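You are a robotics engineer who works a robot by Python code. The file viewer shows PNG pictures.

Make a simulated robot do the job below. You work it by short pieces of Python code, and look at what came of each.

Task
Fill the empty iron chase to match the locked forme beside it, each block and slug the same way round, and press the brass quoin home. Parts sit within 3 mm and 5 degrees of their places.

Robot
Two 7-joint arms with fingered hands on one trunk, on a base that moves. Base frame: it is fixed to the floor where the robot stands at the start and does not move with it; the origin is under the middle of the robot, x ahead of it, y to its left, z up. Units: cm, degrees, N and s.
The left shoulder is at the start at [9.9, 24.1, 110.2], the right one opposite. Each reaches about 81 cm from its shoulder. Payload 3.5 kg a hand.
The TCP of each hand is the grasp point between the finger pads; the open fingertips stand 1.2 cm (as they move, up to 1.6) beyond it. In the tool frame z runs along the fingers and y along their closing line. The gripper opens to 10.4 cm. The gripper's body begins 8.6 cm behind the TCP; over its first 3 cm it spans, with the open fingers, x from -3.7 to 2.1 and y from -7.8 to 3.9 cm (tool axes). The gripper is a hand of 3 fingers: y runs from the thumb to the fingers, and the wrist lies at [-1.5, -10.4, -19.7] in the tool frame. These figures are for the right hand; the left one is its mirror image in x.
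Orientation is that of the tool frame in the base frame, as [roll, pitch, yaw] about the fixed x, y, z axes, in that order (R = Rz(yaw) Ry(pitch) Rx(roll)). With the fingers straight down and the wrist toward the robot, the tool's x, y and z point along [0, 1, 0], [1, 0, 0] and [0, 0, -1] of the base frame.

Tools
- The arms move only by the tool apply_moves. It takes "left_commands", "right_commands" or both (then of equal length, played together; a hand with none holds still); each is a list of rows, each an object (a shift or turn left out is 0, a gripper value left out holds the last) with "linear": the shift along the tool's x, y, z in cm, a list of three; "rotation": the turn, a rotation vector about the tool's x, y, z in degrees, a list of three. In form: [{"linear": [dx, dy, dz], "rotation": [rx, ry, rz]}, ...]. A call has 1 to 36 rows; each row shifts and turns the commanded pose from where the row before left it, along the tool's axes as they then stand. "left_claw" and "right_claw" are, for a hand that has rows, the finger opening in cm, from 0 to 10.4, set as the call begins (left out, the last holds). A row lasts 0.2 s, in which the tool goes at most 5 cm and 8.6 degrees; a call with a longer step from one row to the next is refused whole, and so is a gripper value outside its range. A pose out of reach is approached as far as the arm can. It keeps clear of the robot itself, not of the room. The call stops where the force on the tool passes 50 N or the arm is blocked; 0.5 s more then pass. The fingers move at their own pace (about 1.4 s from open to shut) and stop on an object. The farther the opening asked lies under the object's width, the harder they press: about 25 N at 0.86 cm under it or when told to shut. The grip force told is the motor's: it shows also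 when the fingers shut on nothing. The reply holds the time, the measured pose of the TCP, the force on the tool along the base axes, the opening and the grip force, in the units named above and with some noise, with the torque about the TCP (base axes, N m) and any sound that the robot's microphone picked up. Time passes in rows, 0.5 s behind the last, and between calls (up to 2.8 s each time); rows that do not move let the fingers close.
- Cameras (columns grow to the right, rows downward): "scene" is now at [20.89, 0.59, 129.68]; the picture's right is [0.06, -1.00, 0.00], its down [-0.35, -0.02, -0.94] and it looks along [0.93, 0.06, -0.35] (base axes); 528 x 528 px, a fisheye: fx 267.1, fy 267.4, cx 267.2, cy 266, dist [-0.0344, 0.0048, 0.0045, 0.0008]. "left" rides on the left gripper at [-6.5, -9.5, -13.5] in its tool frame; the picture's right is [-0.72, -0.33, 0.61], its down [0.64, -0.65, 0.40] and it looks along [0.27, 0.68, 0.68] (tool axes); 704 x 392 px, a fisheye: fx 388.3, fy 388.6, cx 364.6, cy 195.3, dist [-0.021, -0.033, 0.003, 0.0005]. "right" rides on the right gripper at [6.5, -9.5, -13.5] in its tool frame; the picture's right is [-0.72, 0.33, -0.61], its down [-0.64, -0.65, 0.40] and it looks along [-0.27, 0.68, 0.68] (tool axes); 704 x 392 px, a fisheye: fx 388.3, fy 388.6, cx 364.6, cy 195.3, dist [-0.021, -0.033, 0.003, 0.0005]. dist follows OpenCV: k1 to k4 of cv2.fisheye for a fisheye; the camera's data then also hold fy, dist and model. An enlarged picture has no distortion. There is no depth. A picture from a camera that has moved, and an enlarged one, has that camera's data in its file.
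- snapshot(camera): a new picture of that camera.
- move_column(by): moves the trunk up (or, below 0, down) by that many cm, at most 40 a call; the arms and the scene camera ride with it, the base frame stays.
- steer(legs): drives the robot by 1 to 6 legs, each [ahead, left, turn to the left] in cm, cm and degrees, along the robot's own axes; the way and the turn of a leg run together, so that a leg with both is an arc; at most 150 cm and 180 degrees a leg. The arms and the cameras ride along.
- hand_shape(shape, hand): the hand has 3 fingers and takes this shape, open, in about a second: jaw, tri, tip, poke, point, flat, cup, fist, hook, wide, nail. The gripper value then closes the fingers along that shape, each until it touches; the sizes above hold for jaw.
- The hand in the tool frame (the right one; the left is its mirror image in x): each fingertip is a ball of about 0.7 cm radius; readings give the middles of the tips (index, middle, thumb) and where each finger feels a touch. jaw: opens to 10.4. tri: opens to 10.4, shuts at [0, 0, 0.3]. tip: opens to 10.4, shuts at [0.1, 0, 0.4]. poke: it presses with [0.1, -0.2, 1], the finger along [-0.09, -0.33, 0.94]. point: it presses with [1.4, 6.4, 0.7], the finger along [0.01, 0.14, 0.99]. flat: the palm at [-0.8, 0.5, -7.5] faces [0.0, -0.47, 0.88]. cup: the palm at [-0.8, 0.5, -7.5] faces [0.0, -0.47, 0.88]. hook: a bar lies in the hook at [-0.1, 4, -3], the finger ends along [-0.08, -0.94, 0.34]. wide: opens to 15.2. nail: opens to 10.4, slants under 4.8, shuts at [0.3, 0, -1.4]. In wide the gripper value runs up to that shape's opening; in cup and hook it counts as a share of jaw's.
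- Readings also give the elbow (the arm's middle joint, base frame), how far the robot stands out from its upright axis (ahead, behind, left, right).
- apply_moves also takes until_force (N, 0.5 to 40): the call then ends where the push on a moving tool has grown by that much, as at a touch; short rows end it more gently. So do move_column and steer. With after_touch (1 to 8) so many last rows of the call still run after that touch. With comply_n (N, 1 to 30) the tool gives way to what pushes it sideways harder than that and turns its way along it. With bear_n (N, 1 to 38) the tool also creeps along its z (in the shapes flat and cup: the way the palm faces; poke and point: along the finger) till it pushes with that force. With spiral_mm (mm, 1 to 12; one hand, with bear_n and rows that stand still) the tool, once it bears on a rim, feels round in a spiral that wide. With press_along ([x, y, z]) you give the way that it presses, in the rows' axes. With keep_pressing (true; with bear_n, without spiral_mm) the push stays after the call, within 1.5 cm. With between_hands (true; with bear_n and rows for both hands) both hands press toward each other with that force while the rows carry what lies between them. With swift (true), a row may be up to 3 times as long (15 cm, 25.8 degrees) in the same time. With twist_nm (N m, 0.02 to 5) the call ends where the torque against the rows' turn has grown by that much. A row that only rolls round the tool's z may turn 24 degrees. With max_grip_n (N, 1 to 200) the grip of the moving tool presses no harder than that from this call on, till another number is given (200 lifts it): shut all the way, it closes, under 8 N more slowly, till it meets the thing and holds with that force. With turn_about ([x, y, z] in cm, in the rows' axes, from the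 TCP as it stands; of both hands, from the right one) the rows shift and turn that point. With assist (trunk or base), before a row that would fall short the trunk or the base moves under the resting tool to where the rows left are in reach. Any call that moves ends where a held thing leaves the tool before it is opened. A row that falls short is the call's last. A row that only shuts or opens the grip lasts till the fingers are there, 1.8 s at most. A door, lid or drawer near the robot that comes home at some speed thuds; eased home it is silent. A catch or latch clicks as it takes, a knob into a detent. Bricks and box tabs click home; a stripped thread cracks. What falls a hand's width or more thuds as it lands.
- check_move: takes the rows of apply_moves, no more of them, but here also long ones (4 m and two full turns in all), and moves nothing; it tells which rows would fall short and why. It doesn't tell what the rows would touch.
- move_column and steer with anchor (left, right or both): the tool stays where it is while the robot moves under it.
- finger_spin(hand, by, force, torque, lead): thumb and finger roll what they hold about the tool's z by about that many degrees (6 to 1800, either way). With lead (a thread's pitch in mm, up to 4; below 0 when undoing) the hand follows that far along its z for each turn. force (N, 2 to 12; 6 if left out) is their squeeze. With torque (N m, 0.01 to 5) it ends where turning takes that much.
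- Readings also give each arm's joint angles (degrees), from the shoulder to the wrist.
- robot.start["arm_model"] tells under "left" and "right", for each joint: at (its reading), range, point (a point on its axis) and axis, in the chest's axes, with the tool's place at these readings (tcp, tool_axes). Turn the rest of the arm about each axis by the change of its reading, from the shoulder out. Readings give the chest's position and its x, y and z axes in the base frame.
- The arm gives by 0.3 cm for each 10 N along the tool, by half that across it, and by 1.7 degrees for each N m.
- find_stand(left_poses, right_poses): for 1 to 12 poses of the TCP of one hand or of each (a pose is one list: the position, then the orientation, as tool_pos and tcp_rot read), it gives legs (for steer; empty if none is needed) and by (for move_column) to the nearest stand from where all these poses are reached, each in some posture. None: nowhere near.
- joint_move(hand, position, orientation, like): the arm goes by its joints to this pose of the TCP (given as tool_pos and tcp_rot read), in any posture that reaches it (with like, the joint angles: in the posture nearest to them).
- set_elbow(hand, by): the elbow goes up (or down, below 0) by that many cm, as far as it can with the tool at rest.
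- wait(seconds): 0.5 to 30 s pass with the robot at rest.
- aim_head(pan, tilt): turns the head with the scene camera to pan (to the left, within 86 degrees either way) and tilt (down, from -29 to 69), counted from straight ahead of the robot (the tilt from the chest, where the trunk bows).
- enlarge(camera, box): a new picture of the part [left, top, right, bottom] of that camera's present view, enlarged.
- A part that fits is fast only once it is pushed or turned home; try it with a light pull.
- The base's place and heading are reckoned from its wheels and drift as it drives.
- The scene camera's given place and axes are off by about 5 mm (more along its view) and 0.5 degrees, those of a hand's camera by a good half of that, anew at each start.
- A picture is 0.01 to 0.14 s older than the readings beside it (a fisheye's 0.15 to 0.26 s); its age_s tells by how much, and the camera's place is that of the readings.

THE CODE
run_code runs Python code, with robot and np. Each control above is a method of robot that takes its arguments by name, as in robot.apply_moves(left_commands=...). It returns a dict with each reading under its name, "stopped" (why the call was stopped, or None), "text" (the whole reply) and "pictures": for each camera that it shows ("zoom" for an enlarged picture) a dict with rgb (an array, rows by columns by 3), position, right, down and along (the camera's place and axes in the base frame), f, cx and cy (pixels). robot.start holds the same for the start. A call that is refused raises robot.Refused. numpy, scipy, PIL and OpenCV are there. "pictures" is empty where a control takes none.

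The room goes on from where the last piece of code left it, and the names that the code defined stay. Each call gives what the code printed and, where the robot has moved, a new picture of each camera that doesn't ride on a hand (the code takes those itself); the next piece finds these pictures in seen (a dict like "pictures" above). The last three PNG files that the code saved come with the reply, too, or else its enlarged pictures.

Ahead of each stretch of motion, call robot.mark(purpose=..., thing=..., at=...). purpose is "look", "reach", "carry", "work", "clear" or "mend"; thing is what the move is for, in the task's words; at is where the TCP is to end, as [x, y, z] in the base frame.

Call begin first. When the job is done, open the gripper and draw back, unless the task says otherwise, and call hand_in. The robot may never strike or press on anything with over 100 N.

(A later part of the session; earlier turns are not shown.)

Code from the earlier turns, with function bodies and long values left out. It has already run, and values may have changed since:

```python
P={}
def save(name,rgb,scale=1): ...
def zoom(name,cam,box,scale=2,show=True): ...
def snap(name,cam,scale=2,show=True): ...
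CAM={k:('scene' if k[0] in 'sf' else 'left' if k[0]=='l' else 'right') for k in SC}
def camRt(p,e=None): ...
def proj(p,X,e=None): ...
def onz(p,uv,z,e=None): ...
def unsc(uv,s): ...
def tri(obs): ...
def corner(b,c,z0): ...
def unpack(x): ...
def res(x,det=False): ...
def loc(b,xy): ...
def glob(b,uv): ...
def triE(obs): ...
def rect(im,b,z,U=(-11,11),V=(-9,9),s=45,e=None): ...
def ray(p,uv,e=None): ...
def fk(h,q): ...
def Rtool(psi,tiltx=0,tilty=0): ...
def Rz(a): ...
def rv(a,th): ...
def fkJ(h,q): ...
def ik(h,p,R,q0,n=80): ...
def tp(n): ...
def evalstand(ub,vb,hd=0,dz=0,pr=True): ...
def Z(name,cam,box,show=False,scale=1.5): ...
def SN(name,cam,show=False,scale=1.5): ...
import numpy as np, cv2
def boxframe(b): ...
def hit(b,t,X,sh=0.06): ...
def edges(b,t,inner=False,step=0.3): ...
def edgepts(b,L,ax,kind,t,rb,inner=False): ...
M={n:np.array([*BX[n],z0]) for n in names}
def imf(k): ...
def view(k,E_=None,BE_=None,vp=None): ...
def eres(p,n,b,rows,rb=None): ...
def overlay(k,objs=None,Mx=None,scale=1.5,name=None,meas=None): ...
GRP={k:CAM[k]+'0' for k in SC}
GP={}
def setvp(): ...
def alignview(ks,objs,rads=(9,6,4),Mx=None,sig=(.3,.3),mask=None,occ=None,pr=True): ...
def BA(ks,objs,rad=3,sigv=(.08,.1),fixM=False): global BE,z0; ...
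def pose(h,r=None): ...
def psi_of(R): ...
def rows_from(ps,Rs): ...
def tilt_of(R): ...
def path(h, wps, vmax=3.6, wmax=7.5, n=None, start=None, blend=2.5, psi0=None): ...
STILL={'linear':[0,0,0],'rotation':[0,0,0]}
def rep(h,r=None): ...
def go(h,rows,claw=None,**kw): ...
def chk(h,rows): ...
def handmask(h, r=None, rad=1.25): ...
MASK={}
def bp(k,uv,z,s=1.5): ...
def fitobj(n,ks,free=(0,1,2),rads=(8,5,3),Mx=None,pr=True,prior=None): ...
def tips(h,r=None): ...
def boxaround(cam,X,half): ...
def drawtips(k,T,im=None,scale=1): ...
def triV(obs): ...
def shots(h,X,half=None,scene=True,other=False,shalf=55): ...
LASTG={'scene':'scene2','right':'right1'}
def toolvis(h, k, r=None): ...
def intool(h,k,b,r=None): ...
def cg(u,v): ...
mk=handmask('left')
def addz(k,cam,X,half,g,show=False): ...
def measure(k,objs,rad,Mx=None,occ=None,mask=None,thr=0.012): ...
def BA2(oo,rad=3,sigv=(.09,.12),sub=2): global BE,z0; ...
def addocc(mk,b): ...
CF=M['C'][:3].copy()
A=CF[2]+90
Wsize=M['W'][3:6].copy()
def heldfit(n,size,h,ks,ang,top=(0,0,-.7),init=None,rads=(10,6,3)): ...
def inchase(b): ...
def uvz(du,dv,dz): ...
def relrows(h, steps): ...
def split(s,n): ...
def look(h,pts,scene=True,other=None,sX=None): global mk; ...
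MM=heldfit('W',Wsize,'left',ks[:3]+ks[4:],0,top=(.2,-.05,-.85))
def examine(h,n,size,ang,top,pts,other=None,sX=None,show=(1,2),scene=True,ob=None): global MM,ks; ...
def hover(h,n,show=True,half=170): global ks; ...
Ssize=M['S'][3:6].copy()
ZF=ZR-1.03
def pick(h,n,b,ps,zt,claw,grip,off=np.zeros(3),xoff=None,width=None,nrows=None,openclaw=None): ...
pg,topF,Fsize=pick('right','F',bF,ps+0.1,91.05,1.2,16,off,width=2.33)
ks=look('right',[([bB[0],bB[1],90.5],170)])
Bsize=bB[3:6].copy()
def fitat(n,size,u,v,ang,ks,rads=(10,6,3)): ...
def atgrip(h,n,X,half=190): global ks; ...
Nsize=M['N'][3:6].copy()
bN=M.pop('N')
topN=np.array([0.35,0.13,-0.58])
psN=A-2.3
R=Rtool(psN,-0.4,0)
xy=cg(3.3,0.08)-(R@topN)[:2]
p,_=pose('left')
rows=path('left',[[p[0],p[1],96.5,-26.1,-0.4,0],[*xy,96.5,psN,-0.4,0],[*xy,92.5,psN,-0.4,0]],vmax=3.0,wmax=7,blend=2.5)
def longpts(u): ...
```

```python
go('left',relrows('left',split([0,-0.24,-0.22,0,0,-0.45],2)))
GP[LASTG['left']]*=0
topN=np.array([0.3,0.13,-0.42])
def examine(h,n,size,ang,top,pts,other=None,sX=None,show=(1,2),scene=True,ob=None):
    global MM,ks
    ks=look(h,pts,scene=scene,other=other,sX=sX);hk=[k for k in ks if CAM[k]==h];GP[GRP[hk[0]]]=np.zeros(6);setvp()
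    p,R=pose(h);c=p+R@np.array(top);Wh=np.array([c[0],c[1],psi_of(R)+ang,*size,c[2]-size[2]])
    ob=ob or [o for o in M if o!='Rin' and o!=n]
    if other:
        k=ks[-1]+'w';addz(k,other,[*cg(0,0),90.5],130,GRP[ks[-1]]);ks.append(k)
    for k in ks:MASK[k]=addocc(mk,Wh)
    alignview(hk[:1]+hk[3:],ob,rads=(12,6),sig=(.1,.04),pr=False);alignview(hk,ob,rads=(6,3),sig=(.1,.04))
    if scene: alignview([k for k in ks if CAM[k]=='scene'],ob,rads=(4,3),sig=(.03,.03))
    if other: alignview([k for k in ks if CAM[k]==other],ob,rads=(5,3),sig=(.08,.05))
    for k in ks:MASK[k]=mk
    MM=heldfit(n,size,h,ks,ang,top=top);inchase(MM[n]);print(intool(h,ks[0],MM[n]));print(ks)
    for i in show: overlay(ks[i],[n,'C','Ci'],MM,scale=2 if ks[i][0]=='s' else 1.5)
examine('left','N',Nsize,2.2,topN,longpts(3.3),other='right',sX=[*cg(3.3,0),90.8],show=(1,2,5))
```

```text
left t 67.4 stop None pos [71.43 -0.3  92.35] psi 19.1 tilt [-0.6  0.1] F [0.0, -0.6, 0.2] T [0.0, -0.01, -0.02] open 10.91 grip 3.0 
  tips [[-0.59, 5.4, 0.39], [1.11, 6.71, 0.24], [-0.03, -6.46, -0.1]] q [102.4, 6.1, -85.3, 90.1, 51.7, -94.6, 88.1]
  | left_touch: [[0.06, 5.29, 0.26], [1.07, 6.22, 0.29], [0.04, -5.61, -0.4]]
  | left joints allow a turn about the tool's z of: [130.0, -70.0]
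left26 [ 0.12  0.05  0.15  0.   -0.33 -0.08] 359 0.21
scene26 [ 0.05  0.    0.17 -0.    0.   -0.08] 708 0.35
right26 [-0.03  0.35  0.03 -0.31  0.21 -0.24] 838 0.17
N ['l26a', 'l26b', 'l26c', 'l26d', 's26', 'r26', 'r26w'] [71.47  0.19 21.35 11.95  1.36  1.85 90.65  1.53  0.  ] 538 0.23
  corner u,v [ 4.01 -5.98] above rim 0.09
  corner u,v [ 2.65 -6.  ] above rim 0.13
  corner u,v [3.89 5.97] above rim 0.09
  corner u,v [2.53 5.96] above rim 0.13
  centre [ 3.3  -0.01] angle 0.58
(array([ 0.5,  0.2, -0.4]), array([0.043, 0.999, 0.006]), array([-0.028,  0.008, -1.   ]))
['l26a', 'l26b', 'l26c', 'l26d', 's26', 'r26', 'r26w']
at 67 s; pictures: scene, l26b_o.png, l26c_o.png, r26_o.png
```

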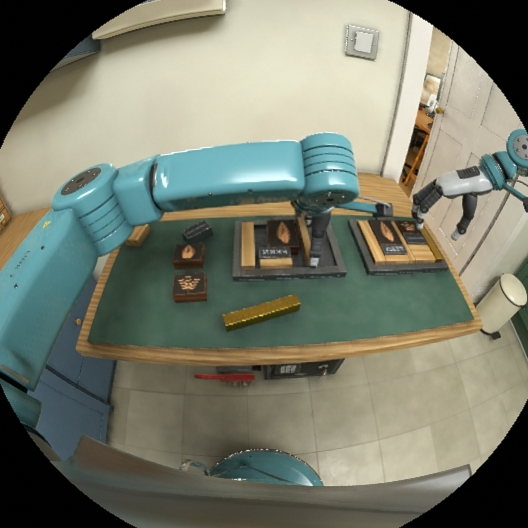

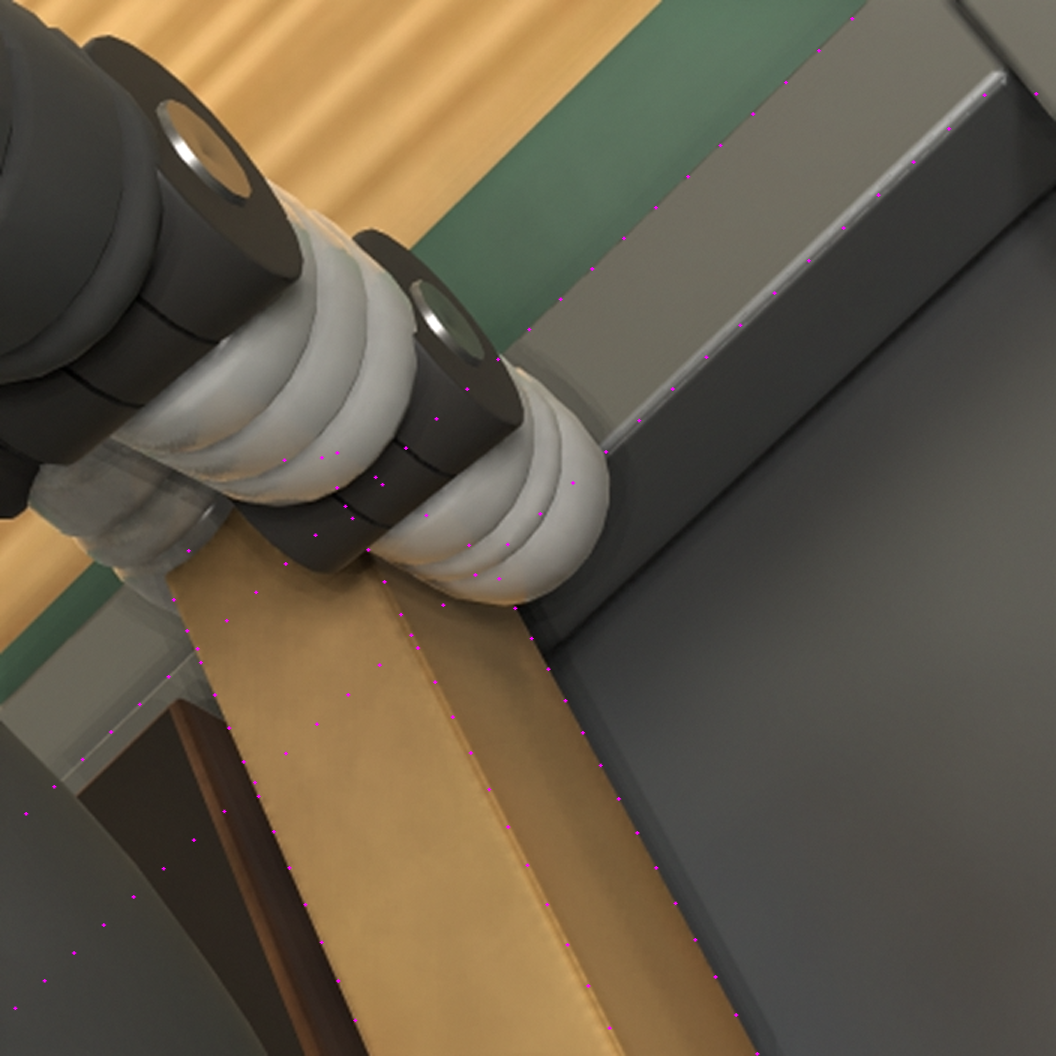

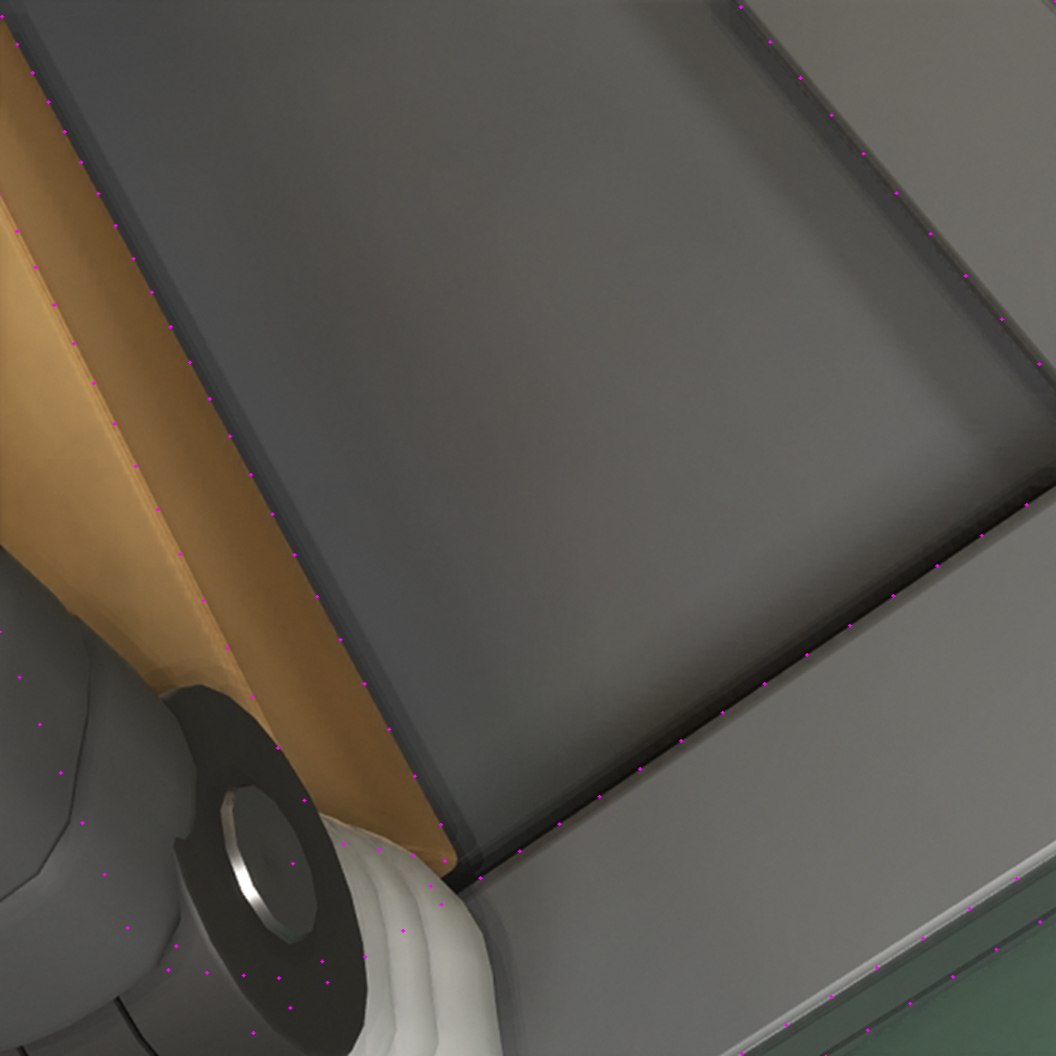

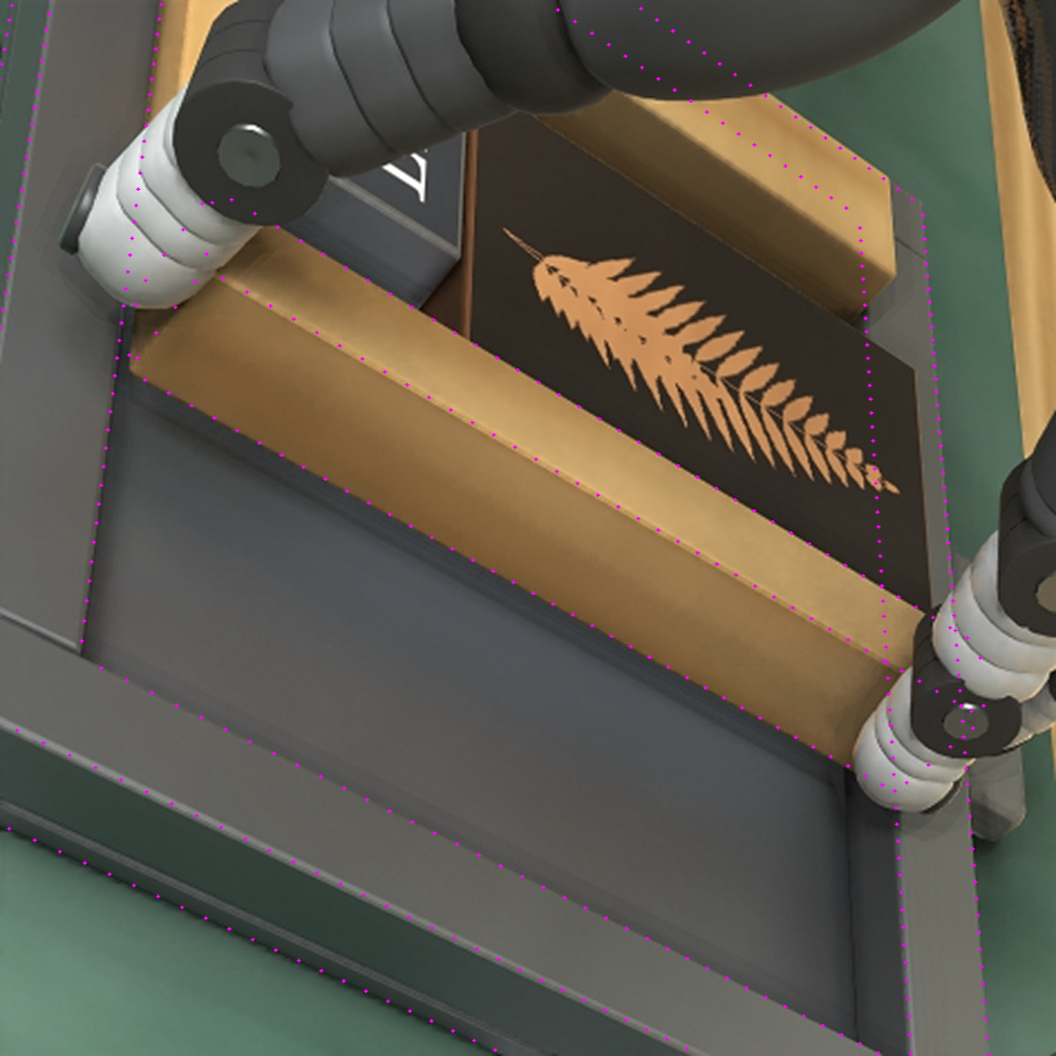

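```python
go('left',relrows('left',split([0,0,-0.5,0,0,0.3],4)),until_force=1.8)
examine('left','N',Nsize,2.4,(0.45,0.17,-0.4),longpts(3.3),other='right',sX=[*cg(3.3,0),90.8],show=(1,2,5))
```

```text
left t 68.7 stop None pos [71.5  -0.31 91.87] psi 19.1 tilt [-0.6  0.1] F [0.5, 0.4, -0.3] T [0.03, -0.01, -0.01] open 10.91 grip 7.3 
  tips [[-0.69, 5.26, 0.58], [1.12, 6.62, 0.18], [0.0, -6.31, -0.1]] q [101.8, 6.1, -85.6, 90.1, 51.2, -94.3, 88.3]
  | left_touch: [-, [1.1, 6.22, 0.14], [0.01, -5.72, -0.47]]
  | left joints allow a turn about the tool's z of: [130.0, -70.0]
left27 [-0.03  0.12  0.06  0.01 -0.18 -0.01] 357 0.17
scene27 [ 0.02 -0.    0.03  0.    0.01 -0.05] 709 0.33
right27 [-0.09  0.28 -0.06 -0.29  0.09 -0.22] 797 0.14
N ['l27a', 'l27b', 'l27c', 'l27d', 's27', 'r27', 'r27w'] [71.41  0.22 21.84 11.95  1.36  1.85 90.29  1.27  0.4 ] 527 0.19
  corner u,v [ 4.02 -6.03] above rim -0.22
  corner u,v [ 2.66 -6.05] above rim -0.19
  corner u,v [3.8  5.93] above rim -0.31
  corner u,v [2.43 5.9 ] above rim -0.28
  centre [ 3.25 -0.06] angle 1.06
(array([ 0.43,  0.15, -0.37]), array([0.049, 0.999, 0.015]), array([-0.022,  0.016, -1.   ]))
['l27a', 'l27b', 'l27c', 'l27d', 's27', 'r27', 'r27w']
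at 69 s; pictures: scene, l27b_o.png, l27c_o.png, r27_o.png
```

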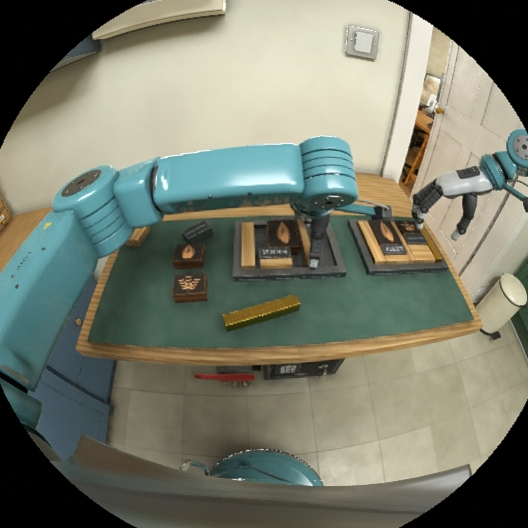

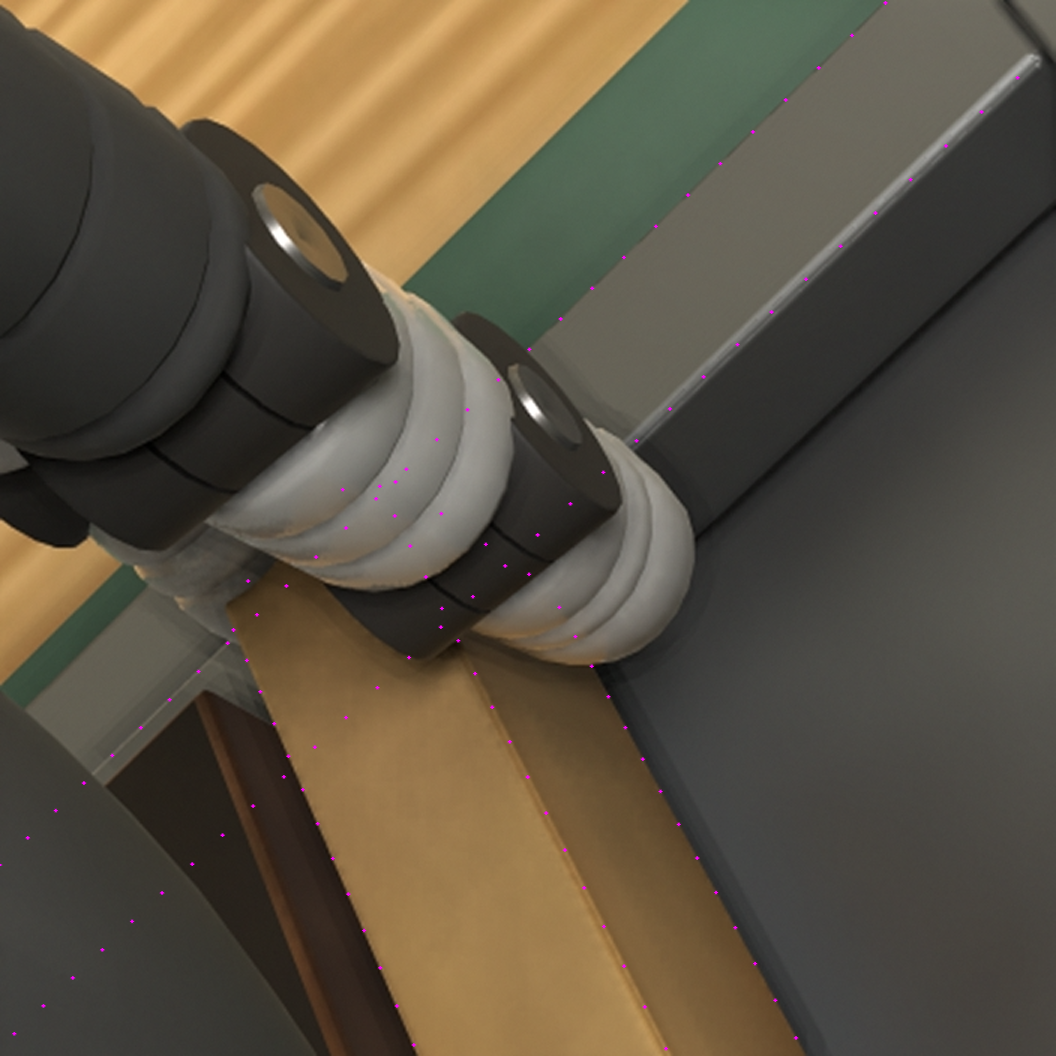

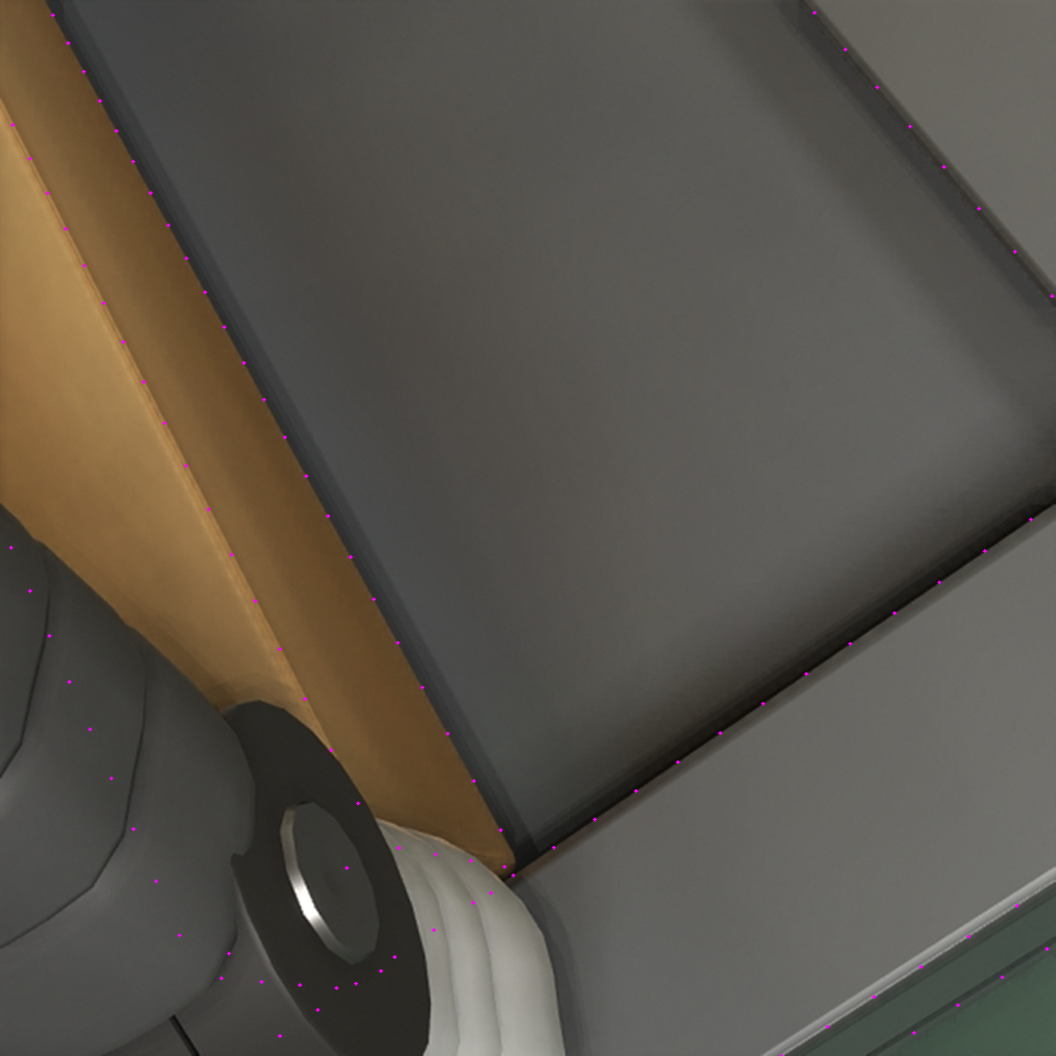

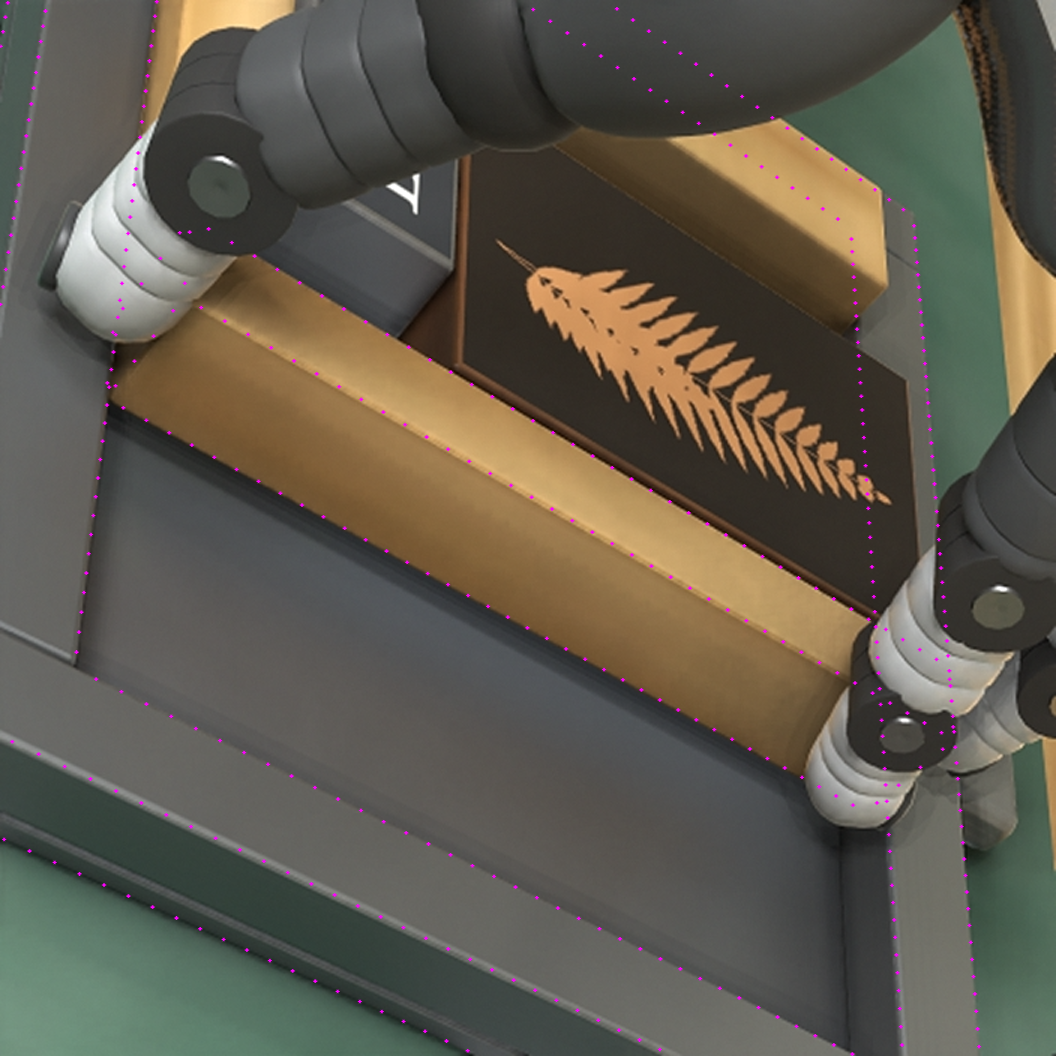

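```python
steps=[[-0.15,0.05,-0.08,0,0,0.45],[-0.3,0,0,0,0,0.45]]+split([-2.0,0,0],6)+split([-0.75,0,0],5)
go('left',relrows('left',steps),until_force=4.5)
for n in 'WBFS': del M[n]
examine('left','N',Nsize,2.6,(0.4,0.17,-0.4),longpts(0.3),other='right',sX=[*cg(-2,0),90.8],show=(),ob=['C','Ci','R','K','G','D','T','Q'])
uN=loc(CF,MM['N'])[0]
for n,size,u,v,a in [('B',Bsize,uN-0.68-2.77,1.9,90),('F',Fsize,uN-0.68-2.77,-3.3,0),('S',Ssize,uN-0.68-2.77,-5.28,0),('W',Wsize,-7.3,0.05,90)]: MM[n]=np.array([*cg(u,v),CF[2]+a,*size,ZF])
for n in 'BFSW':
    fitobj(n,ks[4:],Mx=MM,rads=(5,3),pr=False);print(n,loc(CF,MM[n]).round(2),round((MM[n][2]-CF[2]+45)%90-45,2))
overlay(ks[4],list('NBFSW'),MM,scale=2);overlay(ks[5],list('NBFSW'),MM);save('x',P[ks[0]]['rgb'],1.5)
```

```text
left t 71.8 stop None pos [70.34  2.73 91.87] psi 17.8 tilt [-0.6  0.2] F [0.8, -0.9, -0.5] T [0.03, -0.01, 0.01] open 10.87 grip 1.4 
  tips [[-0.58, 5.78, 0.28], [1.12, 6.62, 0.18], [0.01, -6.5, -0.09]] q [101.1, 12.5, -84.9, 96.9, 51.1, -94.2, 87.3]
  | left_touch: [-, [1.13, 6.06, 0.22], [0.02, -5.8, -0.54]]
  | left joints allow a turn about the tool's z of: [140.0, -90.0]
left28 [ 0.16 -0.01  0.16  0.   -0.02 -0.  ] 329 0.13
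scene28 [ 0.01 -0.01  0.03 -0.    0.   -0.06] 400 0.14
right28 [-0.09  0.11 -0.08 -0.07  0.08 -0.15] 747 0.11
N ['l28a', 'l28b', 'l28c', 'l28d', 's28', 'r28', 'r28w'] [70.37  3.07 20.46 11.95  1.36  1.85 90.17 -0.32  0.36] 501 0.24
  corner u,v [ 0.86 -6.  ] above rim -0.33
  corner u,v [-0.5  -5.99] above rim -0.34
  corner u,v [0.93 5.95] above rim -0.41
  corner u,v [-0.44  5.96] above rim -0.41
  centre [ 0.21 -0.01] angle -0.32
(array([ 0.41,  0.08, -0.35]), array([0.046, 0.999, 0.017]), array([ 0.009,  0.016, -1.   ]))
['l28a', 'l28b', 'l28c', 'l28d', 's28', 'r28', 'r28w']
B [-3.16  1.83] -0.44
F [-3.23 -3.28] -0.19
S [-3.21 -5.28] -0.47
W [-7.33  0.  ] 0.06
at 72 s; pictures: scene, s28_o.png, r28_o.png, x.png
```

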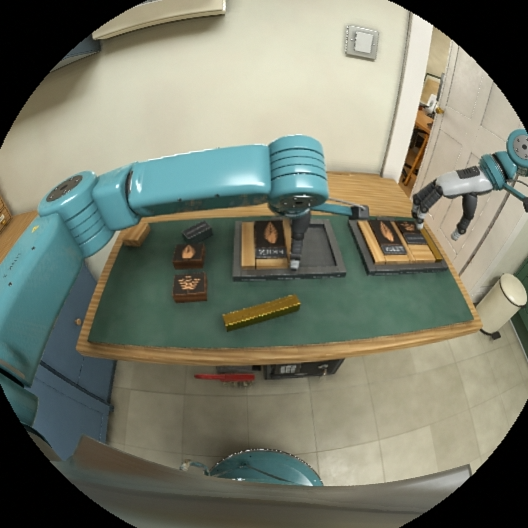

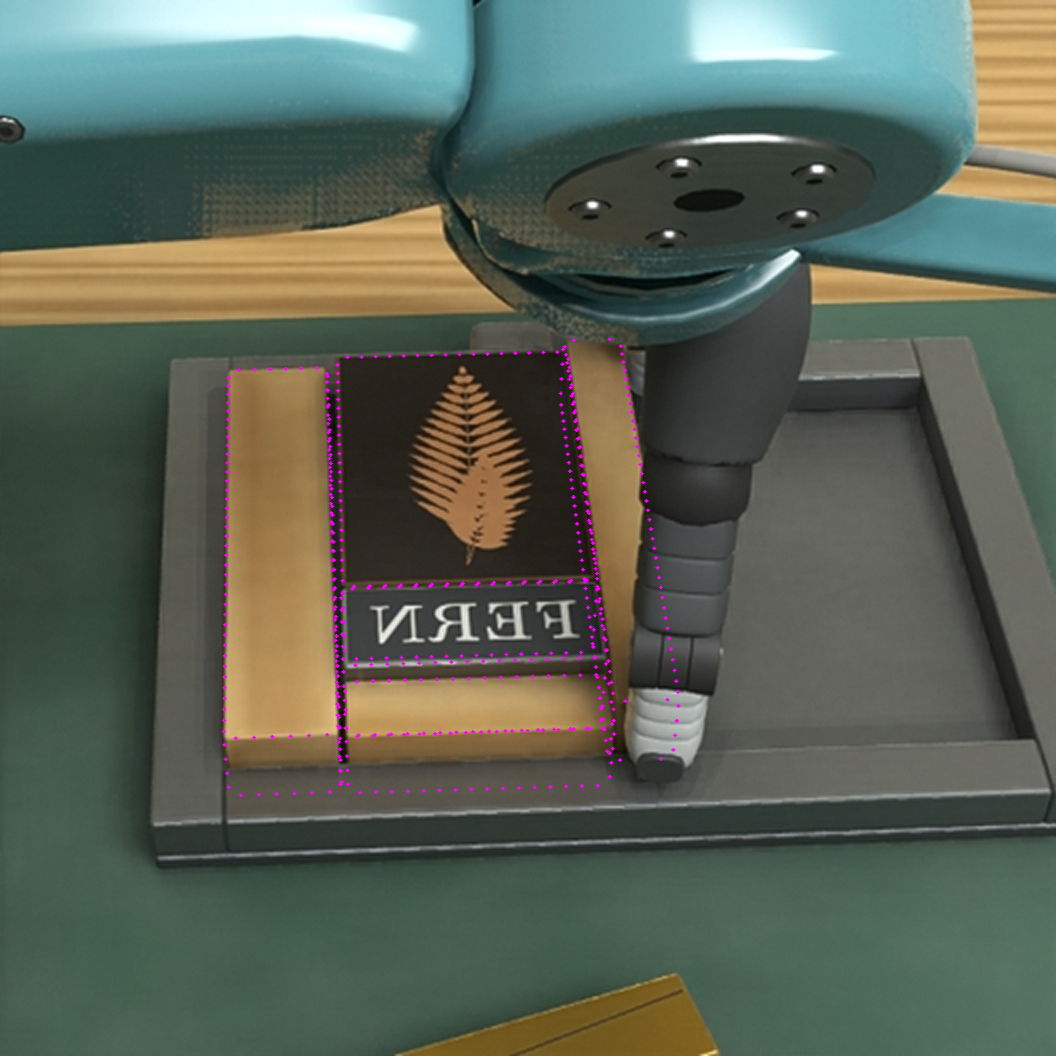

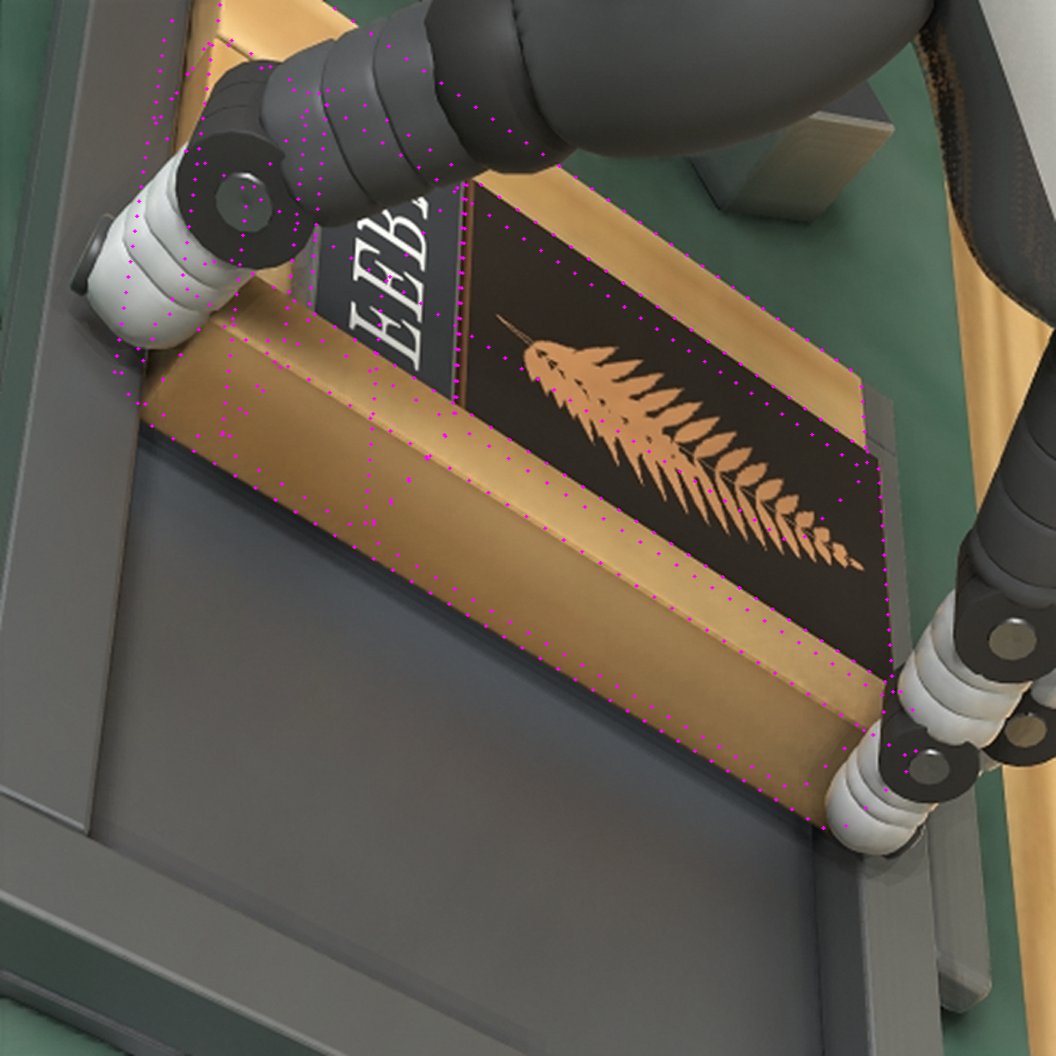

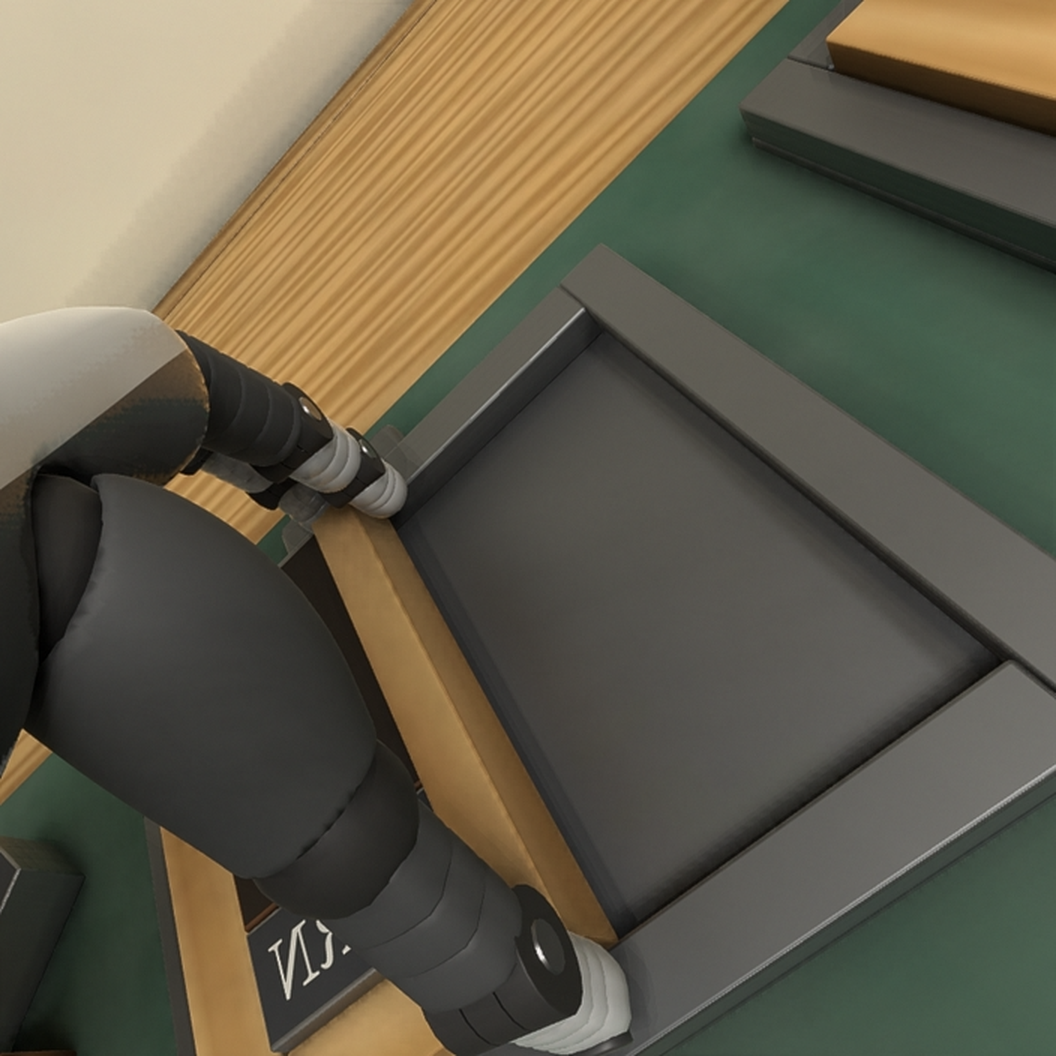

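```python
steps=[[-0.05,0,-0.07,0,0,-0.15],[-0.07,0,-0.07,0,0,-0.15]]+split([-0.24,0,0],3)
go('left',relrows('left',steps),claw=10.4,until_force=4.5)
p,R=pose('left')
robot.mark(purpose='clear',thing='narrow wooden furniture',at=[float(p[0]),float(p[1]),96.5])
go('left',[STILL],claw=12.9)
examine('left','N',Nsize,2.6,(0.4,0.1,0.15),longpts(0.1),other='right',sX=[*cg(-2,0),90.8],show=(),ob=['C','Ci','R','K','G','D','T','Q'])
uN=loc(CF,MM['N'])[0]
for n,size,u,v,a in [('B',Bsize,uN-0.68-2.77,1.85,90),('F',Fsize,uN-0.68-2.77,-3.3,0),('S',Ssize,uN-0.68-2.77,-5.28,0),('W',Wsize,-7.35,0.0,90)]: MM[n]=np.array([*cg(u,v),CF[2]+a,*size,ZF])
for n in 'BFSW':
    fitobj(n,ks[4:],Mx=MM,rads=(5,3),pr=False);print(n,loc(CF,MM[n]).round(2),round((MM[n][2]-CF[2]+45)%90-45,2))
overlay(ks[4],list('NBFSW'),MM,scale=2);overlay(ks[5],list('NBFSW'),MM)
```

```text
left t 73.1 stop stopped in row 4 (left hand): the force on the tool changed by as much as was asked; the commanded pose now lies on the row's line, as far along as the tool got pos [70.24  2.71 91.61] psi 18.0 tilt [-0.4  0.1] F [-2.1, -0.7, 0.4] T [0.0, 0.0, -0.04] open 10.73 grip 11.5 
  tips [[-0.58, 4.4, 0.73], [1.13, 6.67, 0.2], [-0.09, -6.19, 0.06]] q [101.0, 12.6, -84.9, 97.1, 51.2, -94.4, 87.5]
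  | left_touch: [[-0.02, 4.29, 0.41], [1.09, 6.31, 0.21], [-0.05, -5.66, -0.19]]
  | left joints allow a turn about the tool's z of: [140.0, -90.0]
  | stopped in row 4 (left hand): the force on the tool changed by as much as was asked; the commanded pose now lies on the row's line, as far along as the tool got
left t 74.5 stop None pos [70.28  2.94 91.71] psi 18.0 tilt [-0.4  0.1] F [0.1, 0.8, -0.1] T [-0.03, -0.02, 0.0] open 12.82 grip 0.0 
  tips [[-0.59, 7.1, -0.54], [1.16, 7.17, -0.42], [-0.04, -7.23, -0.47]] q [100.9, 12.5, -84.9, 96.8, 51.0, -94.3, 87.4]
  | left_mean force: [-0.55, -0.34, 0.09]
  | right_mean force: [-0.04, -0.19, -0.16]
  | left joints allow a turn about the tool's z of: [140.0, -90.0]
left29 [ 0.21  0.14  0.12  0.   -0.02 -0.02] 343 0.14
scene29 [ 0.01 -0.01  0.04  0.    0.   -0.06] 400 0.13
right29 [-0.09  0.12 -0.07 -0.07  0.08 -0.15] 744 0.13
N ['l29a', 'l29b', 'l29c', 'l29d', 's29', 'r29', 'r29w'] [70.38  3.23 21.07 11.95  1.36  1.85 89.48  0.65  0.01] 595 0.16
  corner u,v [ 0.77 -5.92] above rim -1.07
  corner u,v [-0.59 -5.93] above rim -1.05
  corner u,v [0.71 6.03] above rim -1.07
  corner u,v [-0.65  6.02] above rim -1.05
  centre [0.07 0.05] angle 0.3
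(array([0.26, 0.27, 0.11]), array([0.054, 0.999, 0.007]), array([-0.01 ,  0.008, -1.   ]))
['l29a', 'l29b', 'l29c', 'l29d', 's29', 'r29', 'r29w']
B [-3.33  1.85] 0.15
F [-3.37 -3.27] 0.27
S [-3.4  -5.27] 0.21
W [-7.32  0.  ] 0.06
at 75 s; pictures: scene, s29_o.png, r29_o.png
```

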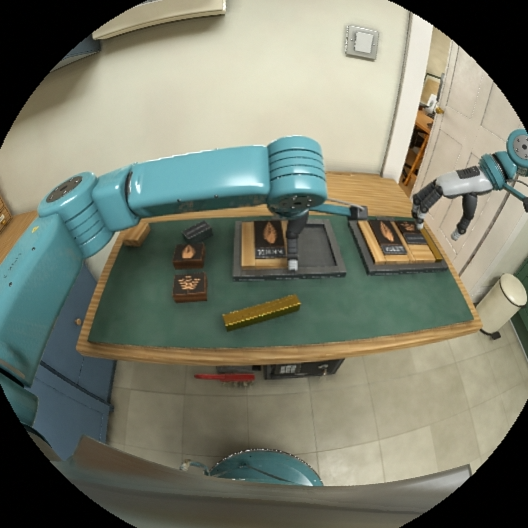

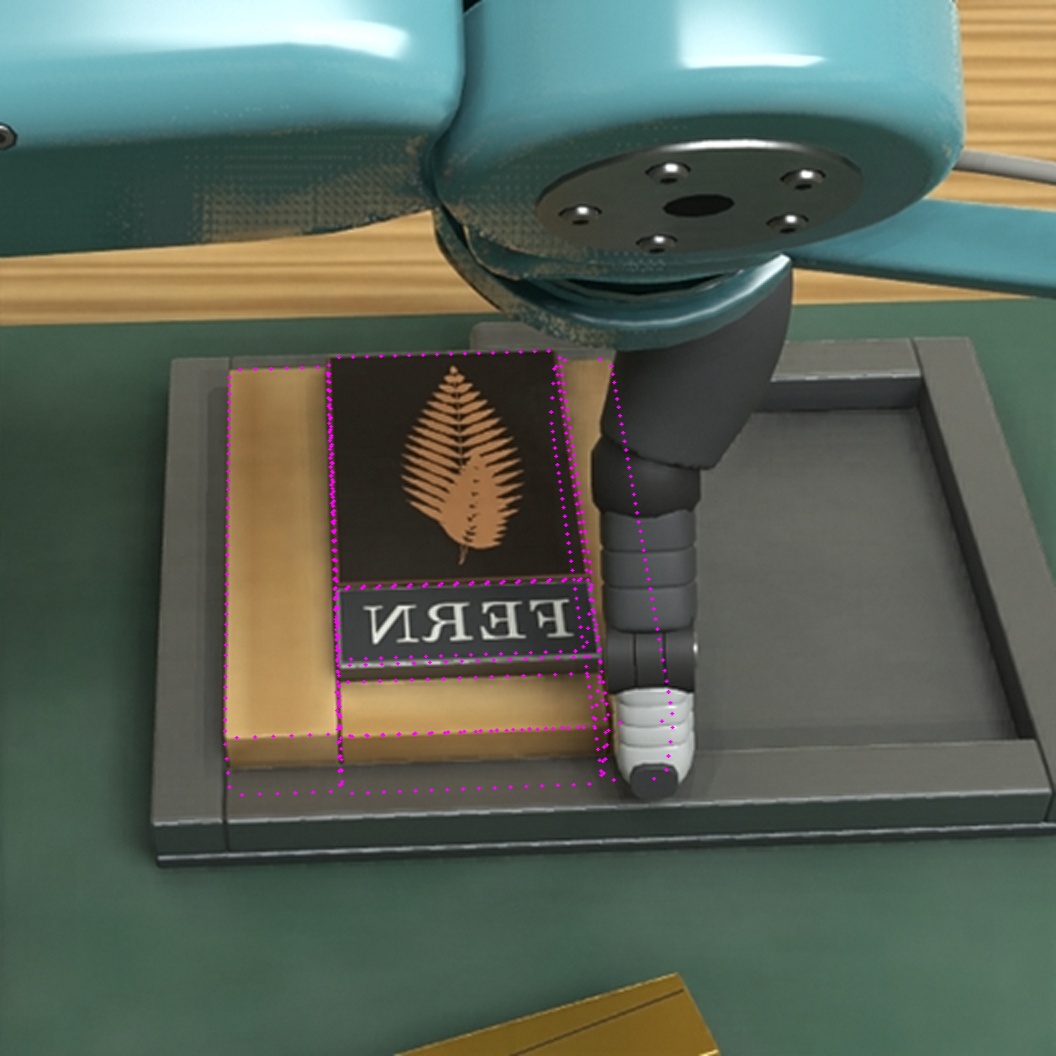

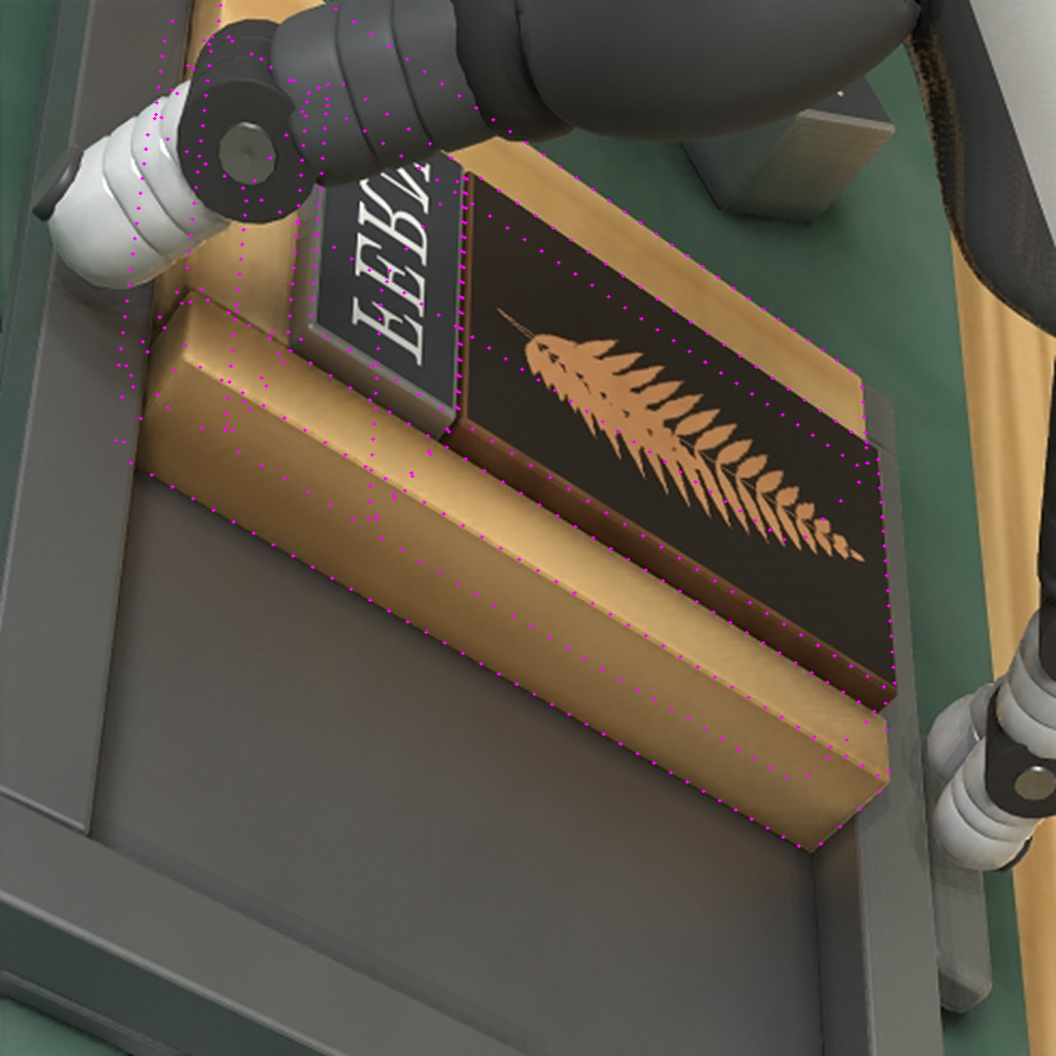

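```python
for n in 'NBFSW': M[n]=np.array([*MM[n][:6],ZF])
p,R=pose('left');bQ=M['Q'];ps=bQ[2]
rows=path('left',[[p[0],p[1],97,psi_of(R)],[bQ[0],bQ[1],97,ps],[bQ[0],bQ[1],95.5,ps]],vmax=3.6,blend=3);chk('left',rows)
robot.mark(purpose='reach',thing='square wooden furniture',at=[float(bQ[0]),float(bQ[1]),91.0])
go('left',rows)
bQ,off=hover('left','Q')
```

```text
17 every row is in reach
left fingertips at the last pose, as now bent (base frame): [[64.8, 28.4, 95.9], [66.5, 28.7, 95.8], [62.8, 42.6, 95.9]]
left t 78.4 stop None pos [64.06 35.57 95.44] psi -79.8 tilt [0.  0.1] F [0.9, 0.1, -0.1] T [-0.01, -0.04, 0.0] open 12.86 grip 0.0 
  tips [[-0.59, 7.1, -0.54], [1.16, 7.17, -0.42], [-0.1, -7.21, -0.37]] q [95.0, 48.9, -62.7, 60.7, 111.7, -98.5, -75.2]
  | left joints allow a turn about the tool's z of: [30.0, -250.0]
left30 [ 0.02  0.13  0.17 -0.4  -0.01 -0.12] 593 0.19
scene30 [-0.01 -0.01  0.02  0.   -0.01  0.  ] 234 0.12
Q ['l30a', 's30'] [ 64.22  35.69 -80.04   4.46   5.56   1.85  89.08] 201 0.11
moved [ 0.    0.   -0.16]
vis-read [ 0.06 -0.1  -0.15] -0.33
at 78 s; pictures: scene, l30a_o.png, s30_o.png
```

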